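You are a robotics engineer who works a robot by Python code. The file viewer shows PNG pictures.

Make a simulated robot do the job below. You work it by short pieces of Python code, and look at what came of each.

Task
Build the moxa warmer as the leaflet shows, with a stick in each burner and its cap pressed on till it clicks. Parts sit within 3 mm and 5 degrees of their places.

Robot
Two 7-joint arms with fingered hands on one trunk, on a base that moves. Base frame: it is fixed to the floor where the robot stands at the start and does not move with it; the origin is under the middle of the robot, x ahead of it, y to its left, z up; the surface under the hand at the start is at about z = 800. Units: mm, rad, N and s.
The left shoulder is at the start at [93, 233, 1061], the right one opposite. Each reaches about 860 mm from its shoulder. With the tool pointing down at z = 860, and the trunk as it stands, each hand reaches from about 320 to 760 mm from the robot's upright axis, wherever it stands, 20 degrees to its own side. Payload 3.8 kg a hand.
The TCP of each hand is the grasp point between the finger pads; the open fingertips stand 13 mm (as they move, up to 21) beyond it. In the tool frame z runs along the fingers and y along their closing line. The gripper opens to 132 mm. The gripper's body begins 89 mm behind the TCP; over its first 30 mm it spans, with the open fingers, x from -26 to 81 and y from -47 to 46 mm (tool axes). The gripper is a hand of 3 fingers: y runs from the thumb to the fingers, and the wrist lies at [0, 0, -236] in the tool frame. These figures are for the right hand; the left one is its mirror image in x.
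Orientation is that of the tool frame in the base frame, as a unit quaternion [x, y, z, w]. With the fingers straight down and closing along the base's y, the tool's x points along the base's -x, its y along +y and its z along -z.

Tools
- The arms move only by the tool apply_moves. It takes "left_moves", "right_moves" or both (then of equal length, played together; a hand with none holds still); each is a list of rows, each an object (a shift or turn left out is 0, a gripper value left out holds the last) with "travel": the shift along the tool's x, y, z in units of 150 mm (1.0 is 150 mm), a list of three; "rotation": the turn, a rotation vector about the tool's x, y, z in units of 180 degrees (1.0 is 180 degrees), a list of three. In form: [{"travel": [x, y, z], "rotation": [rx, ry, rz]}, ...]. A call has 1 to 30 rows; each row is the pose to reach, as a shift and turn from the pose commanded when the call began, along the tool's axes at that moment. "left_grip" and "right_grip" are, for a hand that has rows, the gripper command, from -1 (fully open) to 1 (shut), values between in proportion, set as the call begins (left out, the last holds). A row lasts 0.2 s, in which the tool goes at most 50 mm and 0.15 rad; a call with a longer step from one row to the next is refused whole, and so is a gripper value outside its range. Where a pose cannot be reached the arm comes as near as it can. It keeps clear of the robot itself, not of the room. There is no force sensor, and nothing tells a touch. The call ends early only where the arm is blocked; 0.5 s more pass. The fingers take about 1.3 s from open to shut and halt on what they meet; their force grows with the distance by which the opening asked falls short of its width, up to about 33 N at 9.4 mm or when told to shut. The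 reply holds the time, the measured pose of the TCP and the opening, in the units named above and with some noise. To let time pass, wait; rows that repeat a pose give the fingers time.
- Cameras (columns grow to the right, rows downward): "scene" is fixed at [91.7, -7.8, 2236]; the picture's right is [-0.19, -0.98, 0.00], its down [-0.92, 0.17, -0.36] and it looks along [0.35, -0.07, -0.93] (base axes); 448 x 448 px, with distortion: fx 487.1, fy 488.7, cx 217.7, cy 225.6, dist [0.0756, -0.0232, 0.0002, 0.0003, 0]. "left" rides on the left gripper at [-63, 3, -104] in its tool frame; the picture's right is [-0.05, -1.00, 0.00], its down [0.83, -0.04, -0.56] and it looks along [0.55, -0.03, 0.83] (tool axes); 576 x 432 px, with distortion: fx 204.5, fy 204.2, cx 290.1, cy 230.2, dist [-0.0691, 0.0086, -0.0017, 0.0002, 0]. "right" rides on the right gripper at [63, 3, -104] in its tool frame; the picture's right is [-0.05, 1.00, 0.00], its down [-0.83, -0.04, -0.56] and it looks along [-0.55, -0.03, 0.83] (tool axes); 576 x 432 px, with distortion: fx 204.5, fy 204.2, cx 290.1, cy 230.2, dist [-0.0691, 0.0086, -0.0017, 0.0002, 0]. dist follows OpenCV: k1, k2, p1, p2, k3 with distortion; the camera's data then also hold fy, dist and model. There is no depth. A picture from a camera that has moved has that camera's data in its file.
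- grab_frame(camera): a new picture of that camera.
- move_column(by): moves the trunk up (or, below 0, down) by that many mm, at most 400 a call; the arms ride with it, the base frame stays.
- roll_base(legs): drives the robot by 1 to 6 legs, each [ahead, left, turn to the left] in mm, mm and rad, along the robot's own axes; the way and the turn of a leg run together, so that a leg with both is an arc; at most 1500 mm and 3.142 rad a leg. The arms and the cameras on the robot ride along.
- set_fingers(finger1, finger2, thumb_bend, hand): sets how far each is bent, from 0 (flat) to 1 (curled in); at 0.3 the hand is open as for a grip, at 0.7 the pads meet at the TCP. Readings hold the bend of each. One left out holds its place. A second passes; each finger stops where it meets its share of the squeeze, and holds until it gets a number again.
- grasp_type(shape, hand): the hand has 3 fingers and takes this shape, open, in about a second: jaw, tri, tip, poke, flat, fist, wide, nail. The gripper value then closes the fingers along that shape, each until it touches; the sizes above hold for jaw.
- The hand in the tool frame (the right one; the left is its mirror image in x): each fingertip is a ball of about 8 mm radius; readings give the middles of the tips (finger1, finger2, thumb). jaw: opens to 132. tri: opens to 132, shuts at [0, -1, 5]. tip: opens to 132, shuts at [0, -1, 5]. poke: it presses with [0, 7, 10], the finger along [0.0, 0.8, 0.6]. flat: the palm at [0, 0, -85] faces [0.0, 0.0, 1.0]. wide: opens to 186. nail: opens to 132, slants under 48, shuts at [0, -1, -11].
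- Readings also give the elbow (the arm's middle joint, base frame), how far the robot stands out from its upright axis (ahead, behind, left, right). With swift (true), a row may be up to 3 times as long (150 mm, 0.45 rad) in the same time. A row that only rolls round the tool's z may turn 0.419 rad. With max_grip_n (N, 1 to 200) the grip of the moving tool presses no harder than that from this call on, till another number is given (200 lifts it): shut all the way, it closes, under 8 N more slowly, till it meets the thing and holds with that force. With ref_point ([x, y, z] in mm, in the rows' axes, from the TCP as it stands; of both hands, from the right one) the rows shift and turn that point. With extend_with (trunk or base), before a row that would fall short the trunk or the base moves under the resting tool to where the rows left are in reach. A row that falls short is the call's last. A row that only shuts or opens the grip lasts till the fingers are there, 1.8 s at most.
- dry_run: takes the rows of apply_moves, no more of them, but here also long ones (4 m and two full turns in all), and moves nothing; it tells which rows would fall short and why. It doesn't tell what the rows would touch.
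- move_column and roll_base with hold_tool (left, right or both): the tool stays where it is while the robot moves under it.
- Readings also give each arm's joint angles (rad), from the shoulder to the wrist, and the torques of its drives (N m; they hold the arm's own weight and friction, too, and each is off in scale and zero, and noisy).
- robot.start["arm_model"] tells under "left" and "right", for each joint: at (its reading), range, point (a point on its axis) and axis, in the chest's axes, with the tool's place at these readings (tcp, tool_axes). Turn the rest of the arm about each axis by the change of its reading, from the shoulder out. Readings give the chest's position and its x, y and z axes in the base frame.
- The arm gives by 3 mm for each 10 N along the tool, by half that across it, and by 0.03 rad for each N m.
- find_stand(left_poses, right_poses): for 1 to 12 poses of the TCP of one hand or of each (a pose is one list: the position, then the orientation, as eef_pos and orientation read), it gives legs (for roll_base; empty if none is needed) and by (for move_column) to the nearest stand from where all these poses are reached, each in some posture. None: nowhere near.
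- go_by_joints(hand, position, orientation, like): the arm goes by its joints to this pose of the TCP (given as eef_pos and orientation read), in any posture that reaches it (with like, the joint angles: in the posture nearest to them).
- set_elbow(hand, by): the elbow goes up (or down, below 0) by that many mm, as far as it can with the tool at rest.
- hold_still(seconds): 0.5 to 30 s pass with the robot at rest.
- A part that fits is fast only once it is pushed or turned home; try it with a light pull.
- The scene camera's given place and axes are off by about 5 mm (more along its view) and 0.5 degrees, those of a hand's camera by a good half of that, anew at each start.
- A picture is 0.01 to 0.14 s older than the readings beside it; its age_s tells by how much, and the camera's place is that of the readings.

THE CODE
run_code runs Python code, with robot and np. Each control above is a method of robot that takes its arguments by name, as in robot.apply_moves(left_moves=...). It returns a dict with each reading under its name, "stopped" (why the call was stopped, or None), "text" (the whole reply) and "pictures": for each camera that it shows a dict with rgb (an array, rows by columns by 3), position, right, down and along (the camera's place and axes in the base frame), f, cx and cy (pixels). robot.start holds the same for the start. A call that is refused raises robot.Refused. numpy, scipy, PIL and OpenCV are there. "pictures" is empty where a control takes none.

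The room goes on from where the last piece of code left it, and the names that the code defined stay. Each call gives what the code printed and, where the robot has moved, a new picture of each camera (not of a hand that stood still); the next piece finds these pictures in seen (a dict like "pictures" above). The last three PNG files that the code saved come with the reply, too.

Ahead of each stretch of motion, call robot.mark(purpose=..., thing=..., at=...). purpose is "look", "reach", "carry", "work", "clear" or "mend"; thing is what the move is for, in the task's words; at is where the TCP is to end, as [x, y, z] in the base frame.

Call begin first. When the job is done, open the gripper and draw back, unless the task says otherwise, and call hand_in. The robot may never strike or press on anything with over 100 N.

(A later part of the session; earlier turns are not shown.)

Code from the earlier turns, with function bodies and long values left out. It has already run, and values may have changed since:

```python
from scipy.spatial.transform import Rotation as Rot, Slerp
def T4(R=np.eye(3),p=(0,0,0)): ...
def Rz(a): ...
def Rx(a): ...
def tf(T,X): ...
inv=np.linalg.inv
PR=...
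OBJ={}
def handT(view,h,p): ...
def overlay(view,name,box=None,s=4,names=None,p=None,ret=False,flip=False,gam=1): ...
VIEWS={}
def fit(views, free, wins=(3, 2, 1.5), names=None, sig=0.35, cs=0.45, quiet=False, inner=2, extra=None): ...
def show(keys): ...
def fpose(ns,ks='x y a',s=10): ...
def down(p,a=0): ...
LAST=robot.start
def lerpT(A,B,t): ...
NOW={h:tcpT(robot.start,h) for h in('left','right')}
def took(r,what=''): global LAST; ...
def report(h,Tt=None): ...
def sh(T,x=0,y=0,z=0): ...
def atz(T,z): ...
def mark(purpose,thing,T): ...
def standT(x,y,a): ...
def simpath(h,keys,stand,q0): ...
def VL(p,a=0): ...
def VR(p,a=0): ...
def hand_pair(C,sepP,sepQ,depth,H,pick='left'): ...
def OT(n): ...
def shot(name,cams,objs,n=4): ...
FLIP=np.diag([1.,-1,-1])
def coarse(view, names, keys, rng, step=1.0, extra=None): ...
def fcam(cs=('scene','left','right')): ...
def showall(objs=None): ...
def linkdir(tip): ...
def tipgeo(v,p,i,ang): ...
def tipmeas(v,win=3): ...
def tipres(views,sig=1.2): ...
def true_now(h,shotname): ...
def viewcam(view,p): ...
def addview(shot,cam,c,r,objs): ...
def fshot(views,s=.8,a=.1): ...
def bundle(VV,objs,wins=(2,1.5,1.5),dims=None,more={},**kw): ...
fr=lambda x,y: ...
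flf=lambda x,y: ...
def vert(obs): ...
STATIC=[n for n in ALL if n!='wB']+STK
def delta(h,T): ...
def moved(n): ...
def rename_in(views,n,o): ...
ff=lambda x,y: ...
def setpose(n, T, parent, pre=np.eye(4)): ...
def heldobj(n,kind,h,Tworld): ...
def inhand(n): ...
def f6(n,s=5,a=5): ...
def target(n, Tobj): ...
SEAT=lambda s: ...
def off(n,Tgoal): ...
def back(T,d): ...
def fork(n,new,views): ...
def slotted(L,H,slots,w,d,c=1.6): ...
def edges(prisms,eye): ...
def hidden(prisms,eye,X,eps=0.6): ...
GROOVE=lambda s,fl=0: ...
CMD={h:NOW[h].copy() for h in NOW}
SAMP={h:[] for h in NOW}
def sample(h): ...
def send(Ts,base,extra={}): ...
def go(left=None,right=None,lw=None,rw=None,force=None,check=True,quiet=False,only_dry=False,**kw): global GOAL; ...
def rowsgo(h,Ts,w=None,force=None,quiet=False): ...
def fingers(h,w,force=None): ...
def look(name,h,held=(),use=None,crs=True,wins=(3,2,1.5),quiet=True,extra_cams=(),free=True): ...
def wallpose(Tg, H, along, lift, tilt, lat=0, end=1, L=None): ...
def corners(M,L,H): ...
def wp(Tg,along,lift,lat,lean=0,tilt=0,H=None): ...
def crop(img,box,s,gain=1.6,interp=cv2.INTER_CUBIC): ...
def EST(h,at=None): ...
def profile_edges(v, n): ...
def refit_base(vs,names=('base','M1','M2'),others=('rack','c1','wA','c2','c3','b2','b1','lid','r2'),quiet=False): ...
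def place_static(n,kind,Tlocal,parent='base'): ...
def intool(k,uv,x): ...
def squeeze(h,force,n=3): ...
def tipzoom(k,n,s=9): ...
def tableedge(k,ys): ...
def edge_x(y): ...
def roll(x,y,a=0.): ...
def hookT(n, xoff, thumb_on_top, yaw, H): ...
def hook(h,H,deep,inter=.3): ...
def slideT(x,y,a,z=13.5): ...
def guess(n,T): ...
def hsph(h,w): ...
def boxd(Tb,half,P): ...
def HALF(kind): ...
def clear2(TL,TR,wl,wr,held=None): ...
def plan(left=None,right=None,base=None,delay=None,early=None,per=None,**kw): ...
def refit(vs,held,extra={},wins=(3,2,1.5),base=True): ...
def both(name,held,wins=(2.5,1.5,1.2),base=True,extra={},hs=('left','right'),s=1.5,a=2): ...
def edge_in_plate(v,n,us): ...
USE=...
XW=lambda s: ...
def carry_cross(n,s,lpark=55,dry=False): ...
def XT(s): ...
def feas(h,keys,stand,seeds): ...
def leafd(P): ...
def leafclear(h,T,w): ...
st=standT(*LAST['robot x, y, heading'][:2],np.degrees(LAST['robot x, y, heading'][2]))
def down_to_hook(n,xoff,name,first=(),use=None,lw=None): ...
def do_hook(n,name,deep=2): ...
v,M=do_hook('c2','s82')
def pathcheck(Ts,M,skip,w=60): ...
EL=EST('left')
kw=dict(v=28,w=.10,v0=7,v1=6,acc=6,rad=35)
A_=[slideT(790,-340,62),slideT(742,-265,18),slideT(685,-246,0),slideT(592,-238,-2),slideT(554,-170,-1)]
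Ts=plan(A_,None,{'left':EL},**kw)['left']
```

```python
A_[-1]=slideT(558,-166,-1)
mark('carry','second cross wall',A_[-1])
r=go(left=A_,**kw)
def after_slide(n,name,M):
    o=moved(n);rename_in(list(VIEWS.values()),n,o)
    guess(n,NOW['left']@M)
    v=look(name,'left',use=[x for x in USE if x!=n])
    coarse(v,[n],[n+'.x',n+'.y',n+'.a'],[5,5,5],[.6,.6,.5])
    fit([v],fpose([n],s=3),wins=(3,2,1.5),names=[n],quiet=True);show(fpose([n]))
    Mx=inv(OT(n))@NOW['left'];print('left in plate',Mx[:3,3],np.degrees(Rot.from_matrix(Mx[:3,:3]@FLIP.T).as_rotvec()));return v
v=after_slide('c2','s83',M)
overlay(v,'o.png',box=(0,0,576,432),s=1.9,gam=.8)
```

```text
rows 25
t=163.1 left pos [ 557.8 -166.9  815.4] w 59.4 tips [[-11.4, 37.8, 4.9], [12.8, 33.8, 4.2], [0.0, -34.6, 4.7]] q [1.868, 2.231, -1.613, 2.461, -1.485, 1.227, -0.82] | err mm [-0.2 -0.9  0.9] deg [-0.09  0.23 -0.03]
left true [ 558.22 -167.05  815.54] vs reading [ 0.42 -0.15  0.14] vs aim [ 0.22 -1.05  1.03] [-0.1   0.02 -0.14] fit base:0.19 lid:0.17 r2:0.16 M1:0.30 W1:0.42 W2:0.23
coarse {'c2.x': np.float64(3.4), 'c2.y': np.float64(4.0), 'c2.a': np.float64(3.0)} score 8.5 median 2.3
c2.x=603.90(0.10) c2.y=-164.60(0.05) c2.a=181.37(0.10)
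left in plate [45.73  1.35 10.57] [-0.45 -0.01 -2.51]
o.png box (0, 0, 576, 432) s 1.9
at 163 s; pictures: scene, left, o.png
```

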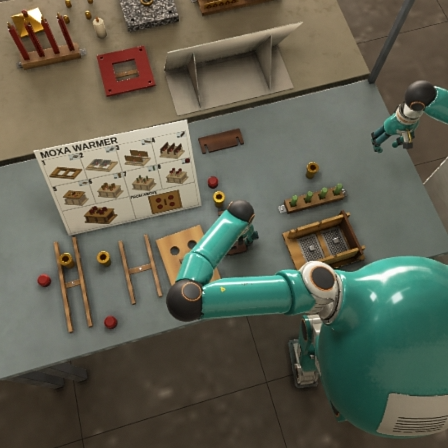

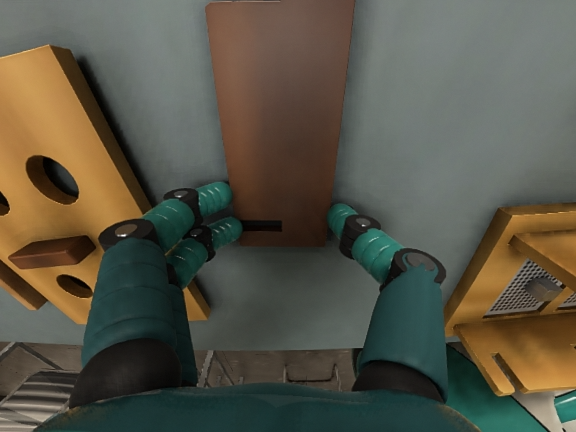

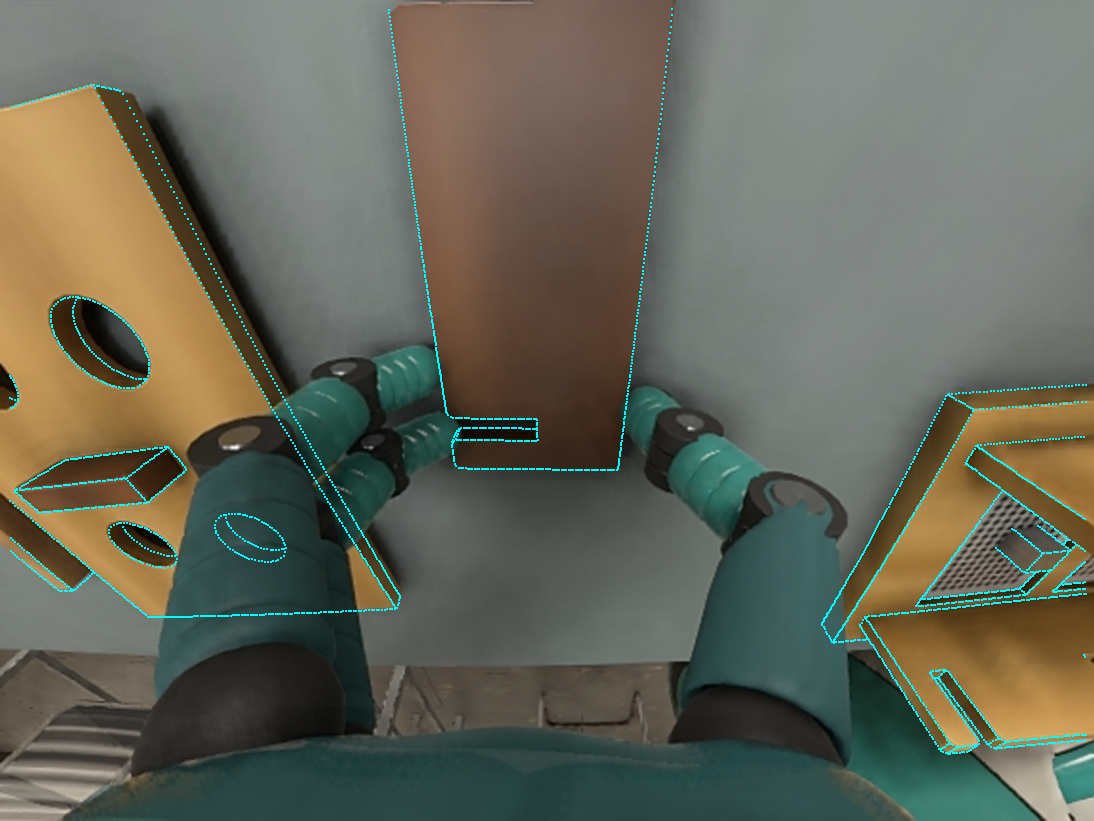

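```python
EL=EST('left');G=hookT('c3',43,True,0,PR['cH'])
first=[sh(EL,z=70,x=8),sh(lerpT(EL,G,.5),z=90,y=-15)]
Ts=plan(first+[sh(G,z=45),sh(G,z=15)],None,{'left':EL},rad=25)['left'];pathcheck(Ts[1:],T4(p=(0,0,-300)),['c2','c3'],w=72)
mark('clear','second cross wall',first[0])
r=rowsgo('left',[sh(EL,z=1.5)],w=73)
v=down_to_hook('c3',43,'s84',first=first)
overlay(v,'o.png',box=(0,0,576,432),s=1.9,gam=.8)
```

```text
clearance (plate, hand): {'b1': (302, 30)} leaflet 61
t=163.8 left pos [ 557.7 -166.5  816.3] w 60.1 tips [[-12.5, 41.4, 4.8], [11.9, 37.2, 4.7], [0.6, -38.2, 5.0]] q [1.868, 2.236, -1.609, 2.464, -1.484, 1.23, -0.822] | err mm [-0.53  0.49 -0.69] deg [0.11 0.19 0.08]
rows 17
t=167.7 left pos [ 929.6 -237.4  830.9] w 73.0 tips [[-12.0, 44.6, 5.1], [11.7, 44.0, 4.5], [-0.4, -46.0, 4.1]] q [1.967, 1.018, -1.456, 0.681, -1.384, 1.538, 0.319] | err mm [ 0.55 -0.99  1.39] deg [-0.23  0.17 -0.06]
left true [ 930.37 -237.76  830.78] vs reading [ 0.77 -0.36 -0.12] vs aim [ 1.32 -1.35  1.27] [-0.17  0.34  0.05] fit c3:0.20 rack:0.20 t3:0.40 t4:0.33
c3.x=926.13(0.04) c3.y=-193.49(0.06) c3.a=-85.37(0.07)
rows 2
t=168.6 left pos [ 927.9 -237.4  813.9] w 73.0 tips [[-12.0, 44.6, 5.1], [11.7, 44.0, 4.5], [-0.4, -46.0, 4.1]] q [1.937, 1.028, -1.457, 0.719, -1.389, 1.501, 0.337] | err mm [-1.1  -1.   -0.61] deg [-0.05 -0.15 -0.01]
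left true [ 928.61 -236.84  814.11] vs reading [0.71 0.56 0.21] vs aim [-0.38 -0.45 -0.38] [ 0.03 -0.12  0.04] fit c3:0.17 rack:0.19 t3:0.43 t4:0.43
vs G (tool axes) [0.41 0.42 0.4 ]
o.png box (0, 0, 576, 432) s 1.9
at 169 s; pictures: scene, left, o.png
```

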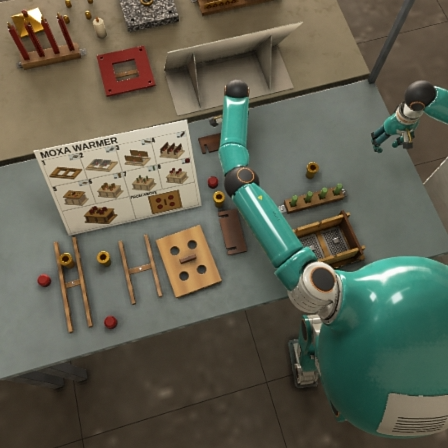

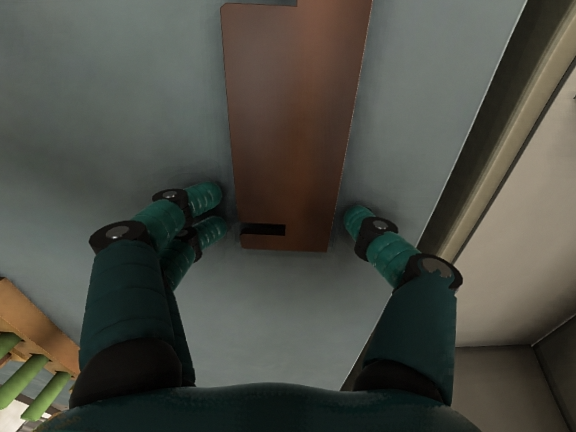

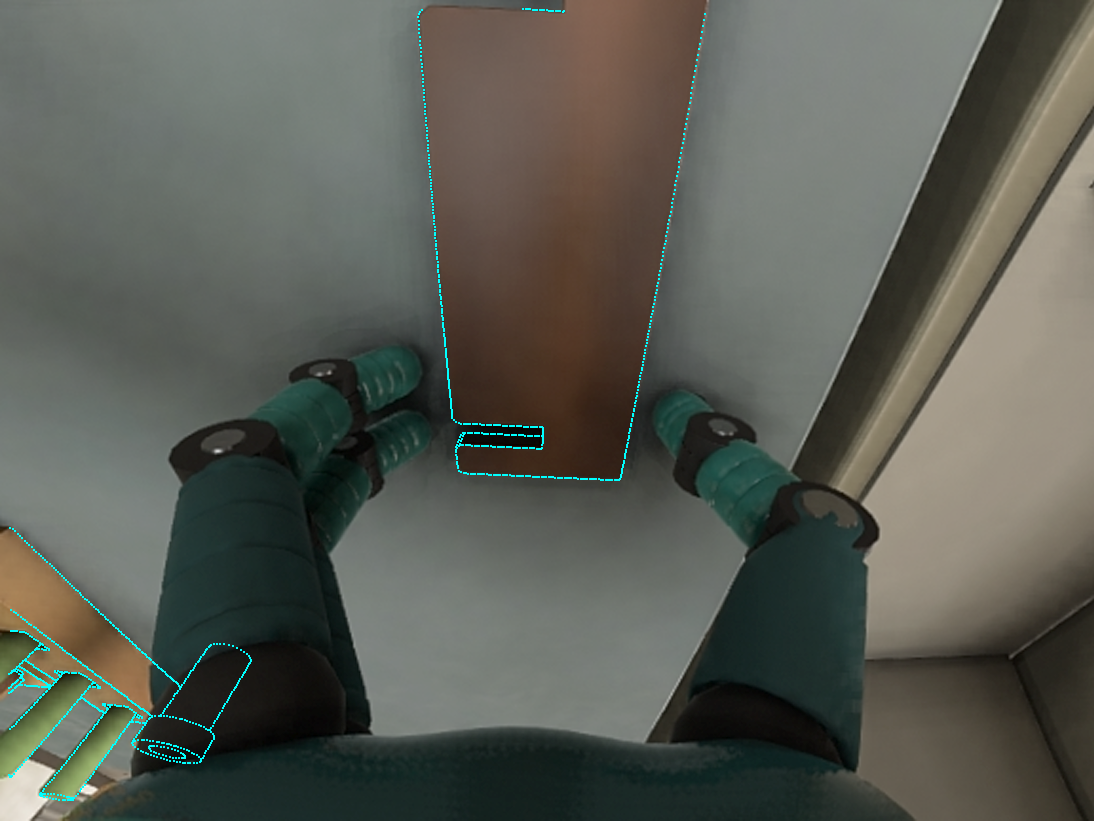

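```python
v,M=do_hook('c3','s85')
EL=EST('left')
B_=[slideT(862,-256,52),slideT(785,-254,8),slideT(700,-251,1),slideT(598,-254,1)]
kw=dict(v=28,w=.10,v0=7,v1=6,acc=6,rad=35)
Ts=plan(B_,None,{'left':EL},**kw)['left'];pathcheck(Ts,M,['c3'])
simpath('left',[EL]+B_,st,LAST['left_joint angles'])
go(left=B_,only_dry=True,**kw)
overlay(v,'o.png',box=(170,120,420,290),s=4,gam=.8)
```

```text
t=169.8 left pos [ 927.7 -237.3  813.9] w 58.8 tips [[-12.2, 36.5, 5.6], [11.9, 33.6, 5.4], [0.4, -38.0, 4.3]] q [1.937, 1.031, -1.457, 0.723, -1.389, 1.501, 0.339]
[0.53, 0.55, 0.53]
coarse {'c3.x': np.float64(-2.0), 'c3.y': np.float64(0.0), 'c3.a': np.float64(-0.5)} score 12.3 median 2.8
left in plate [43.73 -0.54  9.17] [-0.42  0.01  0.45]
clearance (plate, hand): {'base': (31, 31), 'c2': (29, 13), 'b1': (62, 31), 'rack': (39, 18)} leaflet 108
left [ 862. -256.  815.] err 0.0 marg 0.52 [ 1.91  1.28 -1.44  1.29 -1.41  1.45 -0.09] elbow [ 600. -121. 1085.]
left [ 785. -254.  815.] err 0.0 marg 0.57 [ 1.86  1.49 -1.41  1.7  -1.44  1.41 -0.65] elbow [ 555.  -71. 1098.]
left [ 700. -251.  815.] err 0.0 marg 0.45 [ 1.82  1.69 -1.39  2.07 -1.46  1.35 -0.61] elbow [ 505.  -35. 1114.]
left [ 598. -254.  815.] err 0.0 marg 0.07 [ 1.76  1.89 -1.37  2.45 -1.5   1.29 -0.43] elbow [ 447.  -11. 1132.]
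24 every row is in reach
left fingertips at the last pose, as now bent (base frame): [[609.0, -218.0, 809.0], [585.0, -221.0, 809.0], [598.0, -292.0, 809.0]]
o.png box (170, 120, 420, 290) s 4
at 170 s; pictures: scene, left, o.png
```

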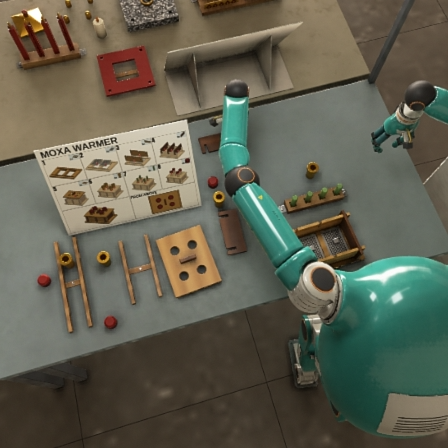

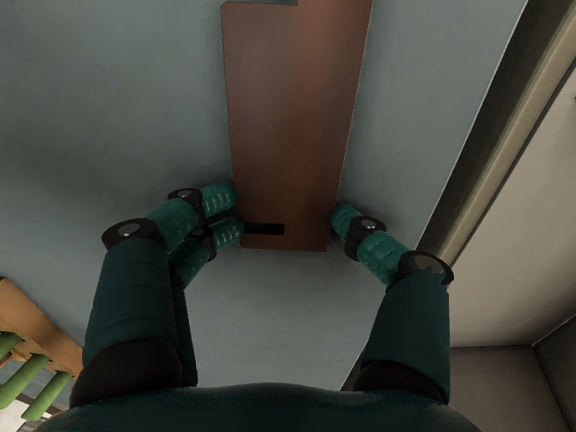

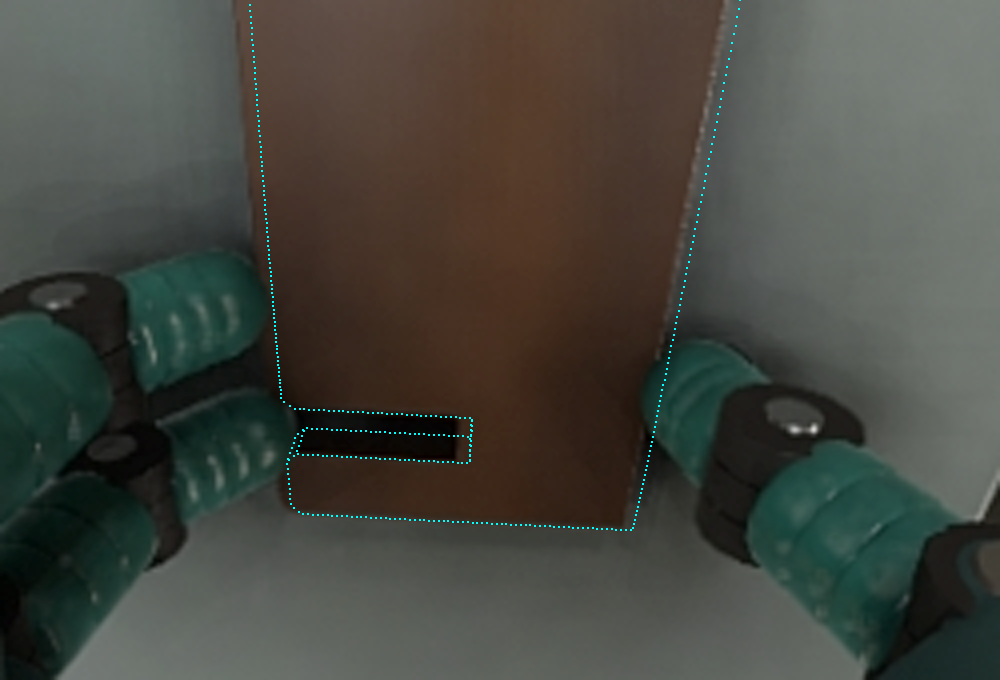

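```python
mark('carry','third cross wall',B_[-1])
r=go(left=B_,**kw)
v=after_slide('c3','s86',M)
fit([v],fpose(['c2'],s=2),wins=(3,2,1.5),names=['c2'],quiet=True);show(fpose(['c2']))
overlay(v,'o.png',box=(0,0,576,432),s=1.9,gam=.8)
```

```text
rows 24
t=175.1 left pos [ 597.3 -254.   818. ] w 61.4 tips [[-12.3, 29.7, 4.4], [12.0, 30.5, 5.0], [0.7, -45.9, 2.5]] q [1.744, 1.897, -1.344, 2.443, -1.487, 1.281, -0.443] | err mm [-0.7  0.   3.5] deg [-0.78 -0.36  0.03]
left true [ 597.08 -254.95  817.54] vs reading [-0.22 -0.95 -0.46] vs aim [-0.92 -0.95  3.04] [-0.7  -0.6  -0.18] fit base:0.18 c2:0.19 lid:0.14 rack:0.37 t1:0.64 W1:0.27 W2:0.25 X1:0.13
coarse {'c3.x': np.float64(4.6), 'c3.y': np.float64(-3.2), 'c3.a': np.float64(4.5)} score 2.7 median 1.1
c3.x=645.79(0.14) c3.y=-257.71(0.89) c3.a=-174.40(0.53)
left in plate [48.21 -7.5  12.57] [ 0.19  0.58 -4.77]
c2.x=602.39(0.05) c2.y=-164.61(0.05) c2.a=181.34(0.07)
o.png box (0, 0, 576, 432) s 1.9
at 175 s; pictures: scene, left, o.png
```

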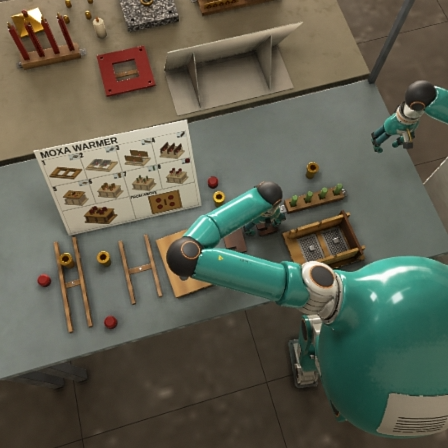

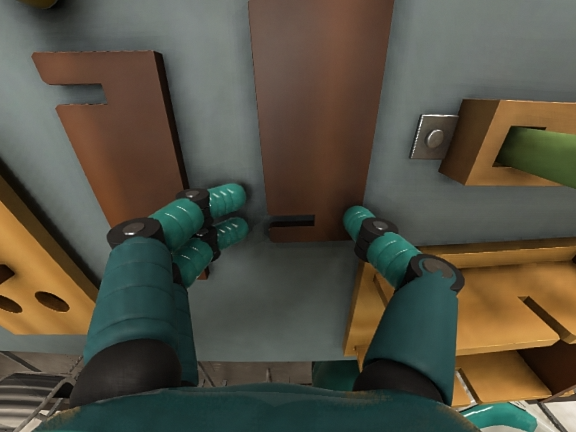

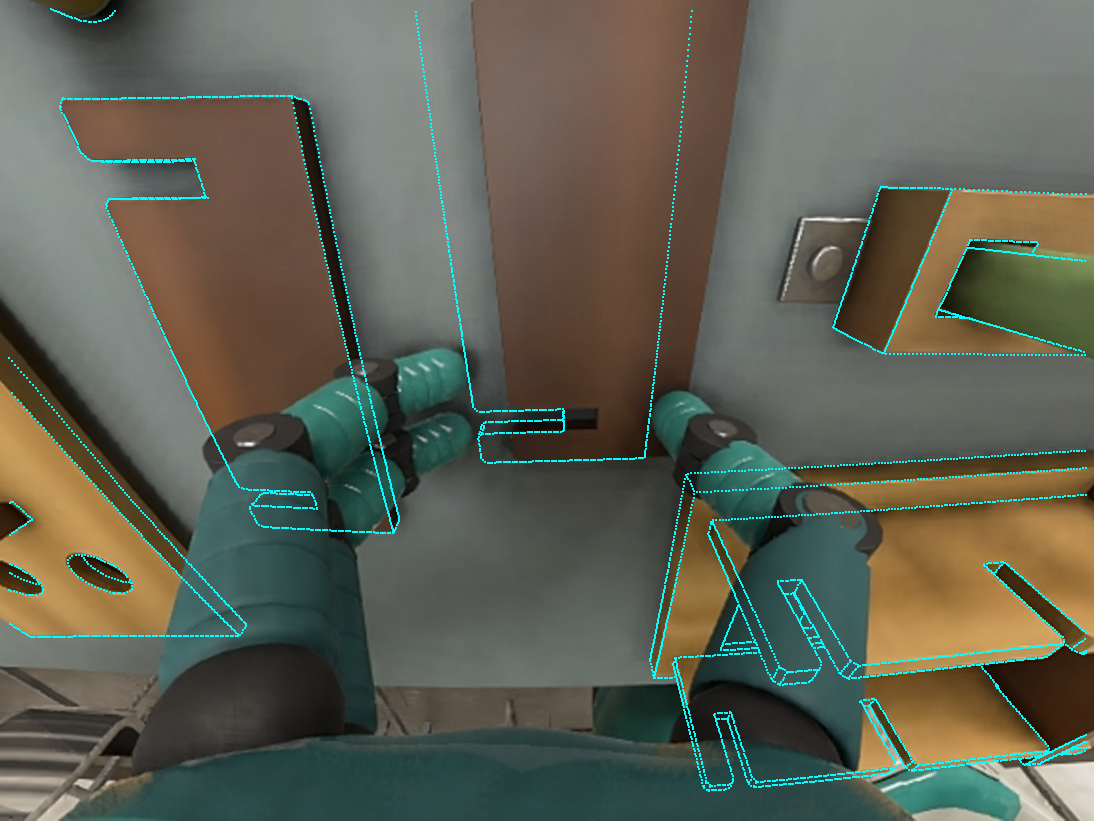

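```python
PR['c3.y']=-270;PR['c3.a']=-178;PR['c3.x']=647
coarse(v,['c3'],['c3.x','c3.y','c3.a'],[6,8,6],[.6,.6,.5])
fit([v],fpose(['c3'],s=3),wins=(3,2,1.5),names=['c3'],quiet=True);show(fpose(['c3']))
Mx=inv(OT('c3'))@NOW['left'];print('left in plate',Mx[:3,3],np.degrees(Rot.from_matrix(Mx[:3,:3]@FLIP.T).as_rotvec()))
sv=dict(PR);fit([v],fpose(['base'],s=2),wins=(3,2,1.5),quiet=True);show(fpose(['base']));PR.update(sv)
fit([VIEWS['s83l'],v],{'dt':(None,3)},wins=(6,4,3,2),names=['lid'],quiet=True);show({'dt':0})
overlay(v,'o.png',box=(0,0,576,432),s=1.9,gam=.8)
```

```text
coarse {'c3.x': np.float64(-0.0), 'c3.y': np.float64(0.4), 'c3.a': np.float64(3.5)} score 13.6 median 2.6
c3.x=646.99(0.10) c3.y=-269.84(0.04) c3.a=-174.62(0.08)
left in plate [ 48.3  -19.5   12.57] [ 0.19  0.58 -4.56]
base.x=502.44(0.05) base.y=-428.87(0.06) base.a=96.73(0.04)
dt=9.59(0.04)
o.png box (0, 0, 576, 432) s 1.9
at 175 s; pictures: o.png
```

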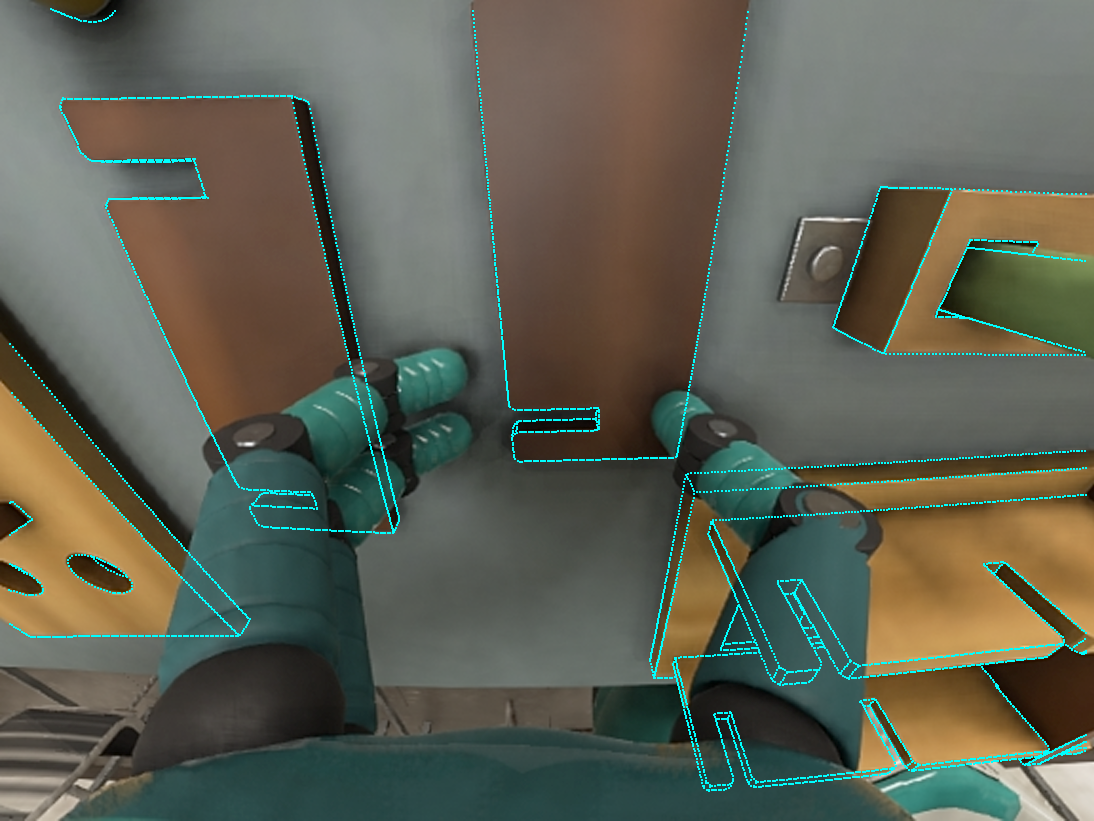

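```python
G3=hookT('c3',-43,True,0,PR['cH']);G2=hookT('c2',-43,True,0,PR['cH'])
def edgepick(y): return slideT(edge_x(y)+17-43,y-3.5,4.6,8.8)
qsL=[[2.3,.5,-1.5,1.2,-1.3,1.4,.3]];qsR=[[1.8,1.3,-1.,1.9,1.8,-1.5,-.6]]
for stand in[(65,-245,0),(55,-245,0),(65,-265,0),(50,-270,0),(45,-250,0)]:
    S=standT(*stand);out=[]
    for y in(-215,-240):
        HO=VL([455,-255,950])
        out.append('y%d %.2f@%s'%((y,)+feas('left',[G3,slideT(560,-250,4),slideT(430,y,4.6),edgepick(y),HO],S,qsL)[:2]))
    out.append('R %.2f@%s'%feas('right',[down([726,-651,960],-4),VR([500,-300,990]),VR([500,-255,948]),down([496,-352,905],7),down([496,-352,842],7)],S,qsR)[:2])
    for n,p in[('b1',(703,-142,850)),('b3',(577,229,850)),('b4',(592,336,850)),('k2',(393,236,818)),('k3',(554,413,818))]:
        out.append('%s %.2f'%(n,feas('left',[down(p,20),down(p,21)],S,qsL)[0]))
    out.append('b2 %.2f'%feas('right',[down((747,-453,850),0),down((747,-453,900),0)],S,qsR)[0])
    print(stand,out)
```

```text
(65, -245, 0) ['y-215 0.08@4', 'y-240 0.12@4', 'R 0.20@0', 'b1 0.53', 'b3 0.58', 'b4 0.56', 'k2 0.32', 'k3 0.64', 'b2 0.30']
(55, -245, 0) ['y-215 0.11@4', 'y-240 0.15@4', 'R 0.19@1', 'b1 0.52', 'b3 0.58', 'b4 0.55', 'k2 0.36', 'k3 0.62', 'b2 0.30']
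(65, -265, 0) ['y-215 0.03@4', 'y-240 0.08@4', 'R 0.20@0', 'b1 0.53', 'b3 0.58', 'b4 0.55', 'k2 0.31', 'k3 0.61', 'b2 0.30']
(50, -270, 0) ['y-215 0.07@4', 'y-240 0.11@4', 'R 0.20@0', 'b1 0.52', 'b3 0.57', 'b4 0.53', 'k2 0.36', 'k3 0.58', 'b2 0.30']
(45, -250, 0) ['y-215 0.12@4', 'y-240 0.17@4', 'R -0.01@0', 'b1 0.51', 'b3 0.57', 'b4 0.53', 'k2 0.38', 'k3 0.60', 'b2 0.30']
at 175 s; pictures: none, as the robot has not moved
```

```python
EL=EST('left')
mark('reach','third cross wall',G3)
r=go(left=[sh(EL,z=30),sh(G3,z=42)],rad=18,lw=71,v0=9)
def roll(x,y,a=0.,hold=None):
    r0=LAST['robot x, y, heading'];B0=standT(r0[0],r0[1],np.degrees(r0[2]));M=inv(B0)@standT(x,y,a);th=np.radians(a)-r0[2]
    d=M[:2,3]
    if abs(th)>.02:
        V=np.array([[np.sin(th),-(1-np.cos(th))],[1-np.cos(th),np.sin(th)]])/th;d=np.linalg.solve(V,d)
    else: th=0.
    r=took(robot.roll_base(legs=[[float(d[0]),float(d[1]),float(th)]],**({'hold_tool':hold} if hold else {})),'roll')
    for h in NOW:
        CMD[h]=NOW[h].copy();SAMP[h]=[];sample(h)
    global st
    r1=r['robot x, y, heading'];st=standT(r1[0],r1[1],np.degrees(r1[2]))
    print('robot at',r1,'stands out',r['stands out'],'chest',r['chest position']);report('left');report('right');return r
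r=roll(58,-247,0,hold='both')
print(r['text'][:300])
vs=look('s87','left',extra_cams=['right'],use=[n for n in USE if n!='c3'])
fit(vs[:1],fpose(['c3','c2'],s=3),wins=(3,2,1.5),quiet=True);show(fpose(['c2','c3']))
overlay(vs[0],'o.png',box=(0,0,576,432),s=1.9,gam=.8)
```

```text
rows 6
t=176.8 left pos [ 688.4 -265.4  854.1] w 70.2 tips [[-13.2, 43.1, 5.2], [12.2, 42.4, 4.8], [0.0, -44.5, 4.2]] q [1.88, 1.688, -1.34, 2.1, -1.396, 1.447, -0.489] | err mm [-1.4   0.41 -2.4 ] deg [ 0.14 -0.02  0.01]
robot at [55.6, -246.0, 0.003] stands out [720.0, 280.0, 304.0, 473.0] chest [100.6, -247.8, 1052.5]
t=183.8 left pos [ 689.6 -264.   855.2] w 70.3 tips [[-13.2, 43.1, 5.2], [12.2, 42.4, 4.8], [0.0, -44.5, 4.2]] q [2.152, 0.387, -1.379, 0.759, -1.477, 1.593, -0.644]
t=183.8 right pos [ 728.  -651.5  961. ] w 30.6 tips [[12.0, 23.2, 5.5], [-12.0, 24.5, 5.6], [-0.3, -24.4, 4.4]] q [2.115, 1.002, -1.189, 0.492, 1.494, -1.819, -1.539]
time: 183.8
left_eef_pos: [689.6, -264.0, 855.2]
left_orientation: [-0.049, 0.999, 0.006, 0.0]
left_grip_width: 70.3
left_shape: jaw
left_bend: [0.49, 0.49, 0.49]
left_fingertips: [[-13.2, 43.1, 5.2], [12.2, 42.4, 4.8], [0.0, -44.5, 4.2]]
left_joint angles: [2.152, 0.387, -1.379, 0.759, -1.477, 1.59
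left true [ 687.81 -263.92  854.48] vs reading [-1.79  0.08 -0.72] vs aim [-1.79  0.08 -0.72] [ 0.09 -0.12 -0.04] fit base:0.23 c2:0.28 lid:0.13 b1:0.40 b2:0.35 k1:0.39 r2:0.05 rack:0.29 t2:0.65 t3:0.50 t4:0.71 W1:0.20 W2:0.49 X1:0.21
right true [ 726.72 -652.3   961.7 ] vs reading [-1.28 -0.8   0.7 ] vs aim [-1.28 -0.8   0.7 ] [-0.03  0.   -0.12] fit b2:0.30 rack:0.14 t2:0.73 t3:0.60 t4:0.75
c2.x=602.37(0.09) c2.y=-164.25(0.12) c2.a=181.44(0.16) c3.x=646.22(0.06) c3.y=-267.24(0.09) c3.a=-175.36(0.10)
o.png box (0, 0, 576, 432) s 1.9
at 184 s; pictures: scene, left, o.png
```

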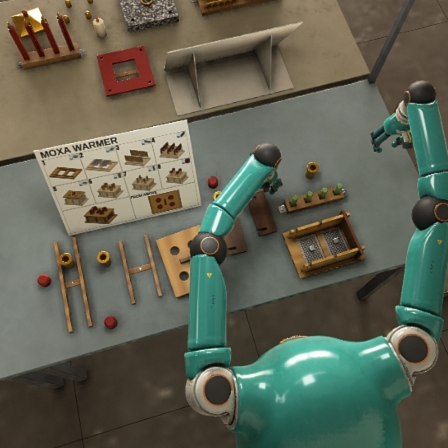

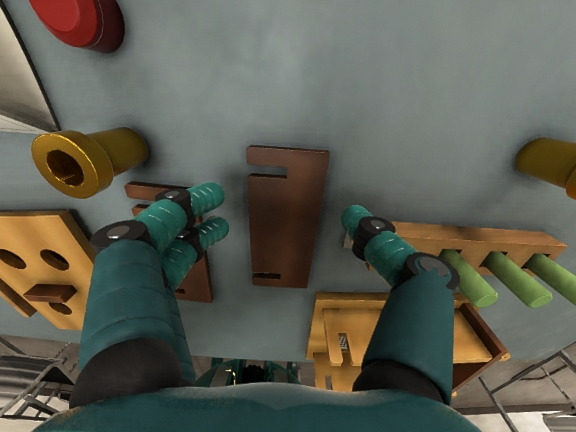

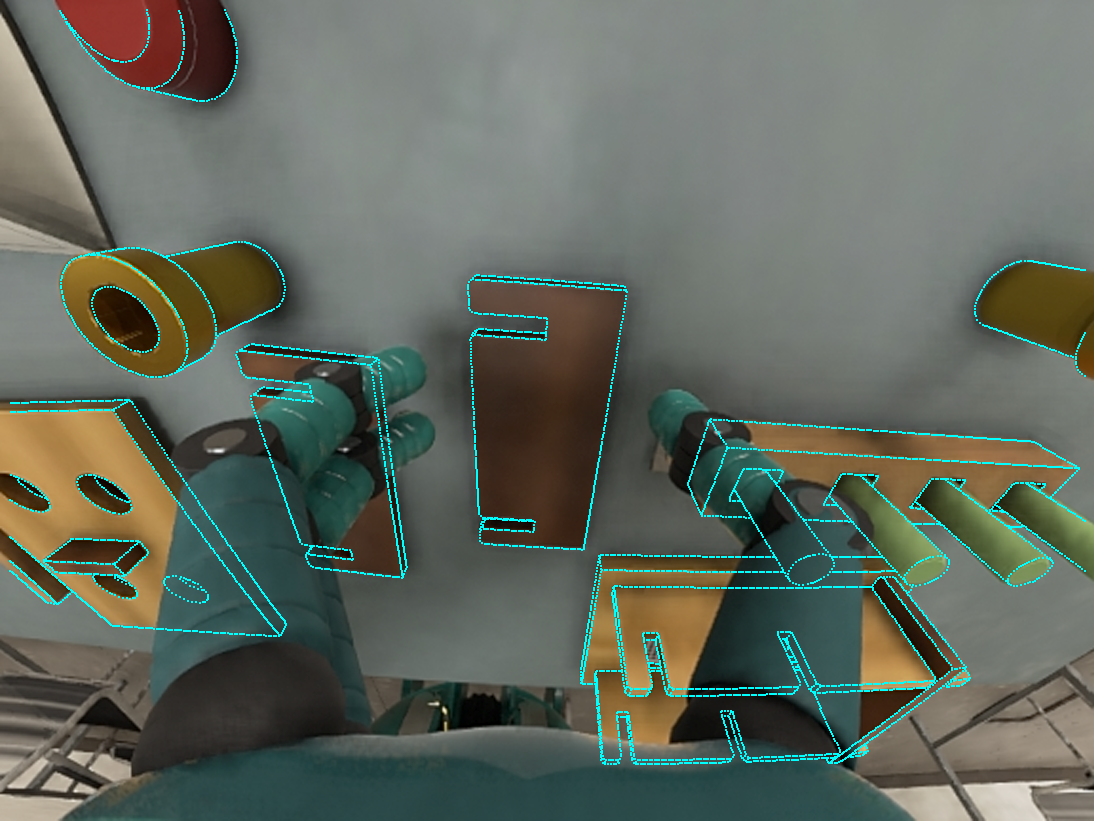

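```python
G=hookT('c3',-43,True,0,PR['cH'])@T4(p=(0,.6,0))
r=go(left=[sh(G,z=12),G],v=16,v1=4,rad=8)
v=look('s88','left',use=[n for n in USE if n!='c3']);print('vs G (tool axes)',(inv(G)@NOW['left'])[:3,3])
ok=np.abs((inv(G)@NOW['left'])[:3,3]).max()<2.5
if ok:
    v,M=do_hook('c3','s89',deep=1)
    yl=-247;Wend=T4(Rz(184.6),(edge_x(yl)+17,yl,805));Te=Wend@inv(M);Tend=slideT(Te[0,3],Te[1,3],4.6)
    EL=EST('left');B_=[slideT(630,-256,0),slideT(540,-246,0),Tend]
    kw=dict(v=28,w=.10,v0=7,v1=6,acc=6,rad=35)
    Ts=plan(B_,None,{'left':EL},**kw)['left'];pathcheck(Ts,M,['c3'])
    go(left=B_,only_dry=True,**kw)
overlay(v,'o.png',box=(170,100,420,330),s=4,gam=.8)
```

```text
rows 4
t=184.8 left pos [ 688.3 -264.4  814. ] w 70.3 tips [[-13.2, 43.1, 5.2], [12.2, 42.4, 4.8], [0.0, -44.5, 4.2]] q [2.093, 0.365, -1.398, 0.747, -1.501, 1.532, -0.665] | err mm [-0.73 -1.24 -0.51] deg [ 0.14 -0.02 -0.05]
left true [ 689.72 -264.03  814.18] vs reading [1.42 0.37 0.18] vs aim [ 0.69 -0.86 -0.33] [ 0.25 -0.13  0.05] fit base:0.36 c2:0.20 lid:0.15 b1:0.48 k1:0.30 rack:0.28 t1:0.51 t2:0.42 t3:0.47 W1:0.25 X1:0.26
vs G (tool axes) [-0.62 -0.92  0.32]
t=185.9 left pos [ 690.6 -263.6  815.6] w 54.9 tips [[-11.4, 31.8, 6.5], [12.2, 35.5, 5.9], [0.3, -36.4, 3.9]] q [2.094, 0.367, -1.398, 0.747, -1.501, 1.534, -0.663]
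[0.55, 0.53, 0.53]
coarse {'c3.x': np.float64(0.0), 'c3.y': np.float64(0.5), 'c3.a': np.float64(0.0)} score 16.2 median 5.5
left in plate [-43.69  -0.4   10.59] [-0.82  0.15  0.13]
clearance (plate, hand): {'base': (15, 18), 'c2': (20, 3), 'rack': (28, 9), 't1': (64, 39), 'W1': (30, 18), 'W2': (62, 34)} leaflet 126
13 every row is in reach
left fingertips at the last pose, as now bent (base frame): [[439.0, -210.0, 810.0], [415.0, -208.0, 810.0], [432.0, -280.0, 812.0]]
o.png box (170, 100, 420, 330) s 4
at 186 s; pictures: scene, left, o.png
```

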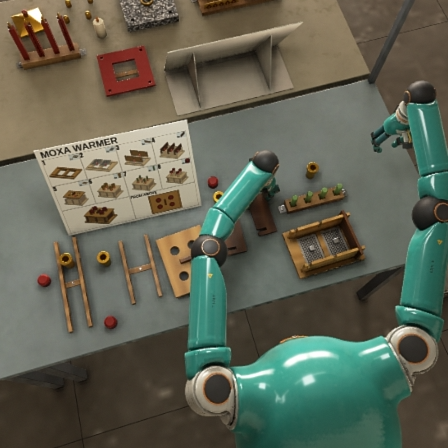

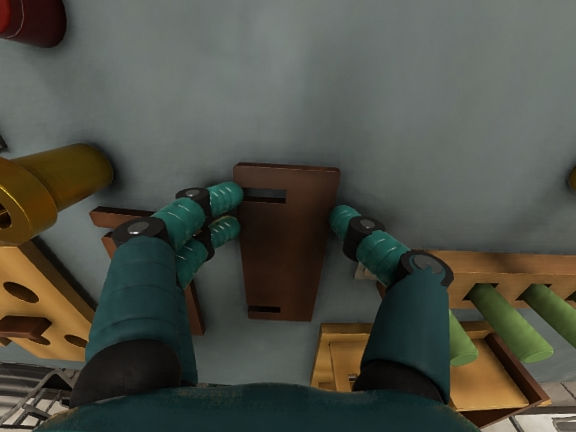

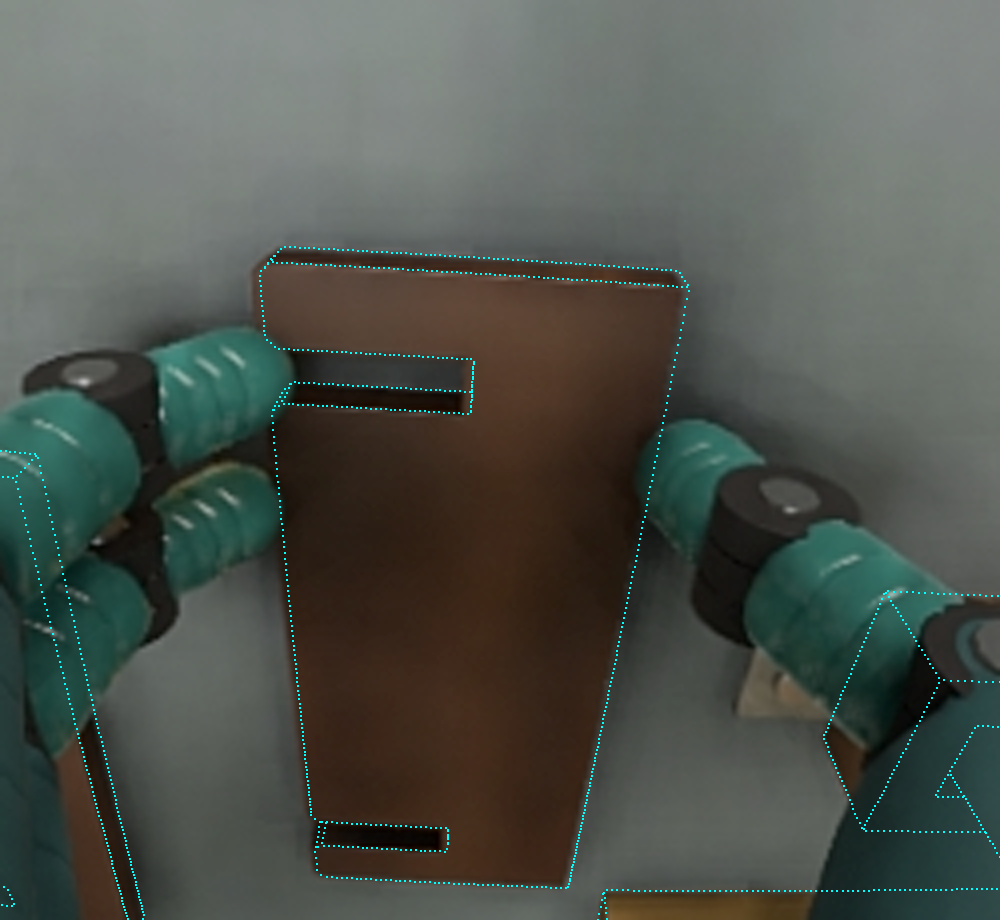

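```python
yl=-254;Wend=T4(Rz(184.6),(edge_x(yl)+18,yl,805));Te=Wend@inv(M);Tend=slideT(Te[0,3],Te[1,3],4.6,14.)
B_=[slideT(630,-256,2,14.),slideT(540,-253,2,14.),Tend]
Ts=plan(B_,None,{'left':EL},**kw)['left'];pathcheck(Ts,M,['c3'])
mark('carry','third cross wall',Tend)
r=go(left=B_,**kw)
v=after_slide('c3','s90',M);print('inside',PR['c3.x']-edge_x(PR['c3.y']))
edge_in_plate(v,'c3',[-100,-85,85,100])
overlay(v,'o.png',box=(100,60,480,380),s=2.7,gam=.8)
```

```text
clearance (plate, hand): {'base': (14, 14), 'c2': (25, 10), 'rack': (28, 9), 'W1': (29, 13), 'W2': (52, 28)} leaflet 126
rows 12
t=188.8 left pos [ 431.1 -249.5  818.4] w 49.8 tips [[-12.5, 31.8, 5.5], [12.2, 34.8, 5.0], [0.3, -30.3, 3.1]] q [2.061, 0.731, -1.381, 2.065, -1.529, 1.477, 0.286] | err mm [-0.34  0.6   3.4 ] deg [-0.67  0.07 -0.01]
left true [ 431.86 -248.29  818.22] vs reading [ 0.76  1.21 -0.18] vs aim [0.43 1.81 3.22] [-0.55 -0.08 -0.07] fit base:0.12 M1:0.22 W2:0.29
coarse {'c3.x': np.float64(4.6), 'c3.y': np.float64(-5.0), 'c3.a': np.float64(4.5)} score 11.3 median 2.2
c3.x=392.69(0.05) c3.y=-258.63(0.08) c3.a=-170.65(0.07)
left in plate [-40.33  -3.84  13.25] [ 0.01  0.03 -4.82]
inside 22.402220306730158
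edge (Y_p, X_p, vs model): [(-100, np.float64(-34.6), np.float64(48.6)), (-85, np.float64(-35.8), np.float64(51.1)), (85, np.float64(23.4), np.float64(6.1)), (100, np.float64(18.0), np.float64(12.8))]
o.png box (100, 60, 480, 380) s 2.7
at 189 s; pictures: scene, left, o.png
```

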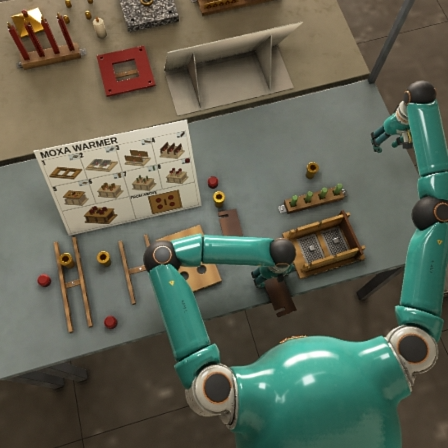

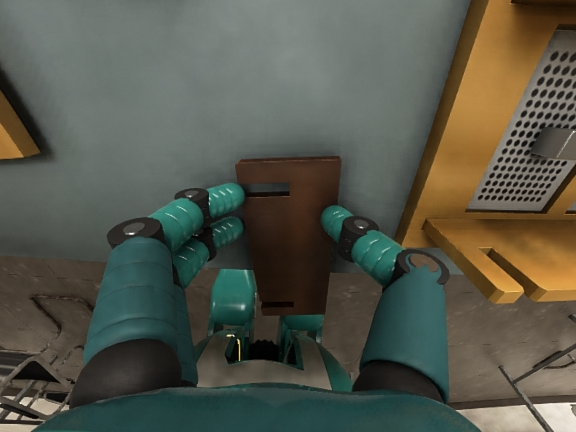

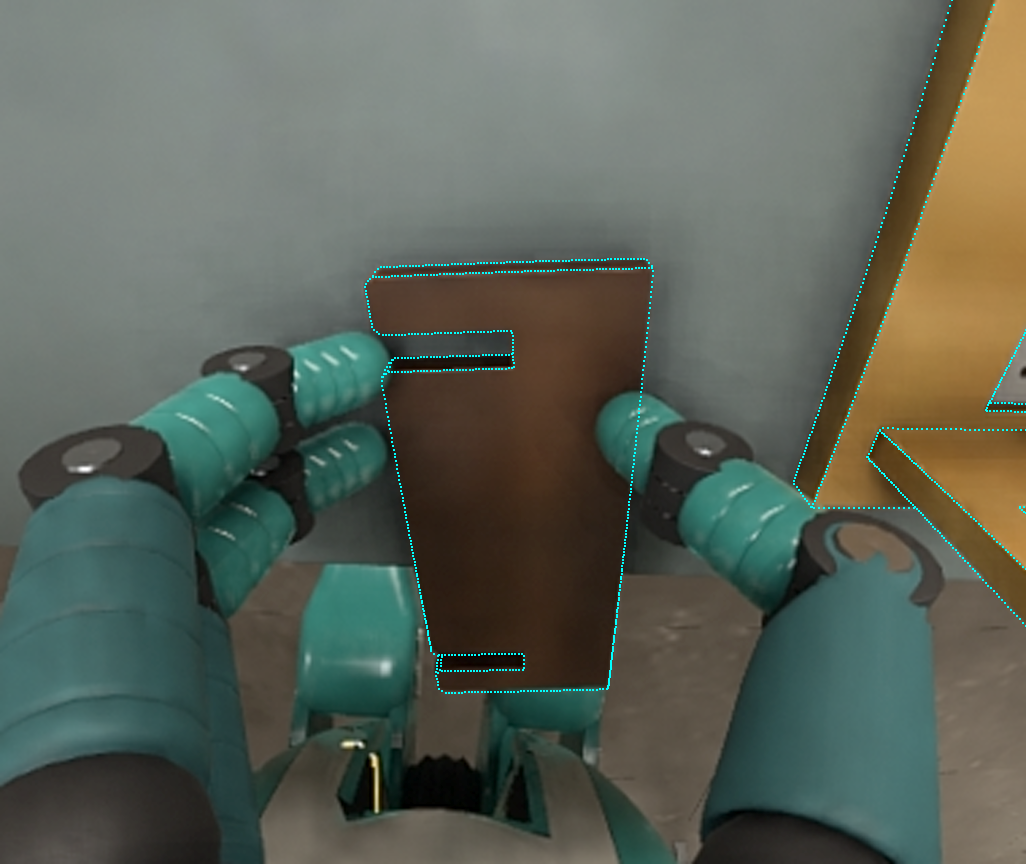

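```python
def to_edge_grip(n,name,xo=43.5):
    Gc=OT(n)@T4(FLIP,(xo,0,4.8))@T4(Rx(-.3));EL=EST('left')
    mark('reach','cross wall',Gc)
    r=go(left=[sh(EL,z=17),sh(Gc,z=22),sh(Gc,z=19)],lw=73,rad=8,v=30,v0=10)
    o=moved(n);rename_in(list(VIEWS.values()),n,o)
    v=shot(name,['left'],STATIC,n=3)[0]
    ks=[name+'left.%d'%i for i in range(6)]
    for k in ks: PR[k]=0.
    coarse(v,[n],[n+'.x',n+'.y',n+'.a'],[6,6,4],[.6,.6,.5])
    fit([v],{**fpose([n],s=4),**fshot([v],1.,.1)},wins=(3,2,1.5),quiet=True);show(fpose([n]))
    NOW['left']=handT(v,'left',PR);sample('left')
    edge_in_plate(v,n,[-55,-42,42,55])
    Mx=inv(OT(n))@NOW['left'];print('left in plate',Mx[:3,3],np.degrees(Rot.from_matrix(Mx[:3,:3]@FLIP.T).as_rotvec()));return v
v=to_edge_grip('c3','s91')
overlay(v,'o.png',box=(0,0,576,432),s=1.9,gam=.8)
```

```text
rows 5
t=190.3 left pos [ 348.2 -266.4  826.8] w 72.8 tips [[-12.4, 44.6, 4.8], [11.6, 43.9, 5.1], [0.2, -46.0, 3.5]] q [2.119, 0.6, -1.374, 2.238, -1.517, 1.482, 0.682] | err mm [-1.57 -0.7  -1.97] deg [ 0.17 -0.13  0.05]
coarse {'c3.x': np.float64(-0.6), 'c3.y': np.float64(-1.8), 'c3.a': np.float64(-2.0)} score 14.1 median 3.4
c3.x=391.95(0.12) c3.y=-261.27(0.10) c3.a=-172.41(0.07)
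edge (Y_p, X_p, vs model): [(-55, np.float64(41.6), np.float64(-23.1)), (-42, np.float64(32.2), np.float64(-13.0)), (42, np.float64(22.0), np.float64(1.6)), (55, np.float64(22.6), np.float64(1.7))]
left in plate [44.71 -0.61 22.94] [-0.45  0.15  1.84]
o.png box (0, 0, 576, 432) s 1.9
at 190 s; pictures: scene, left, o.png
```

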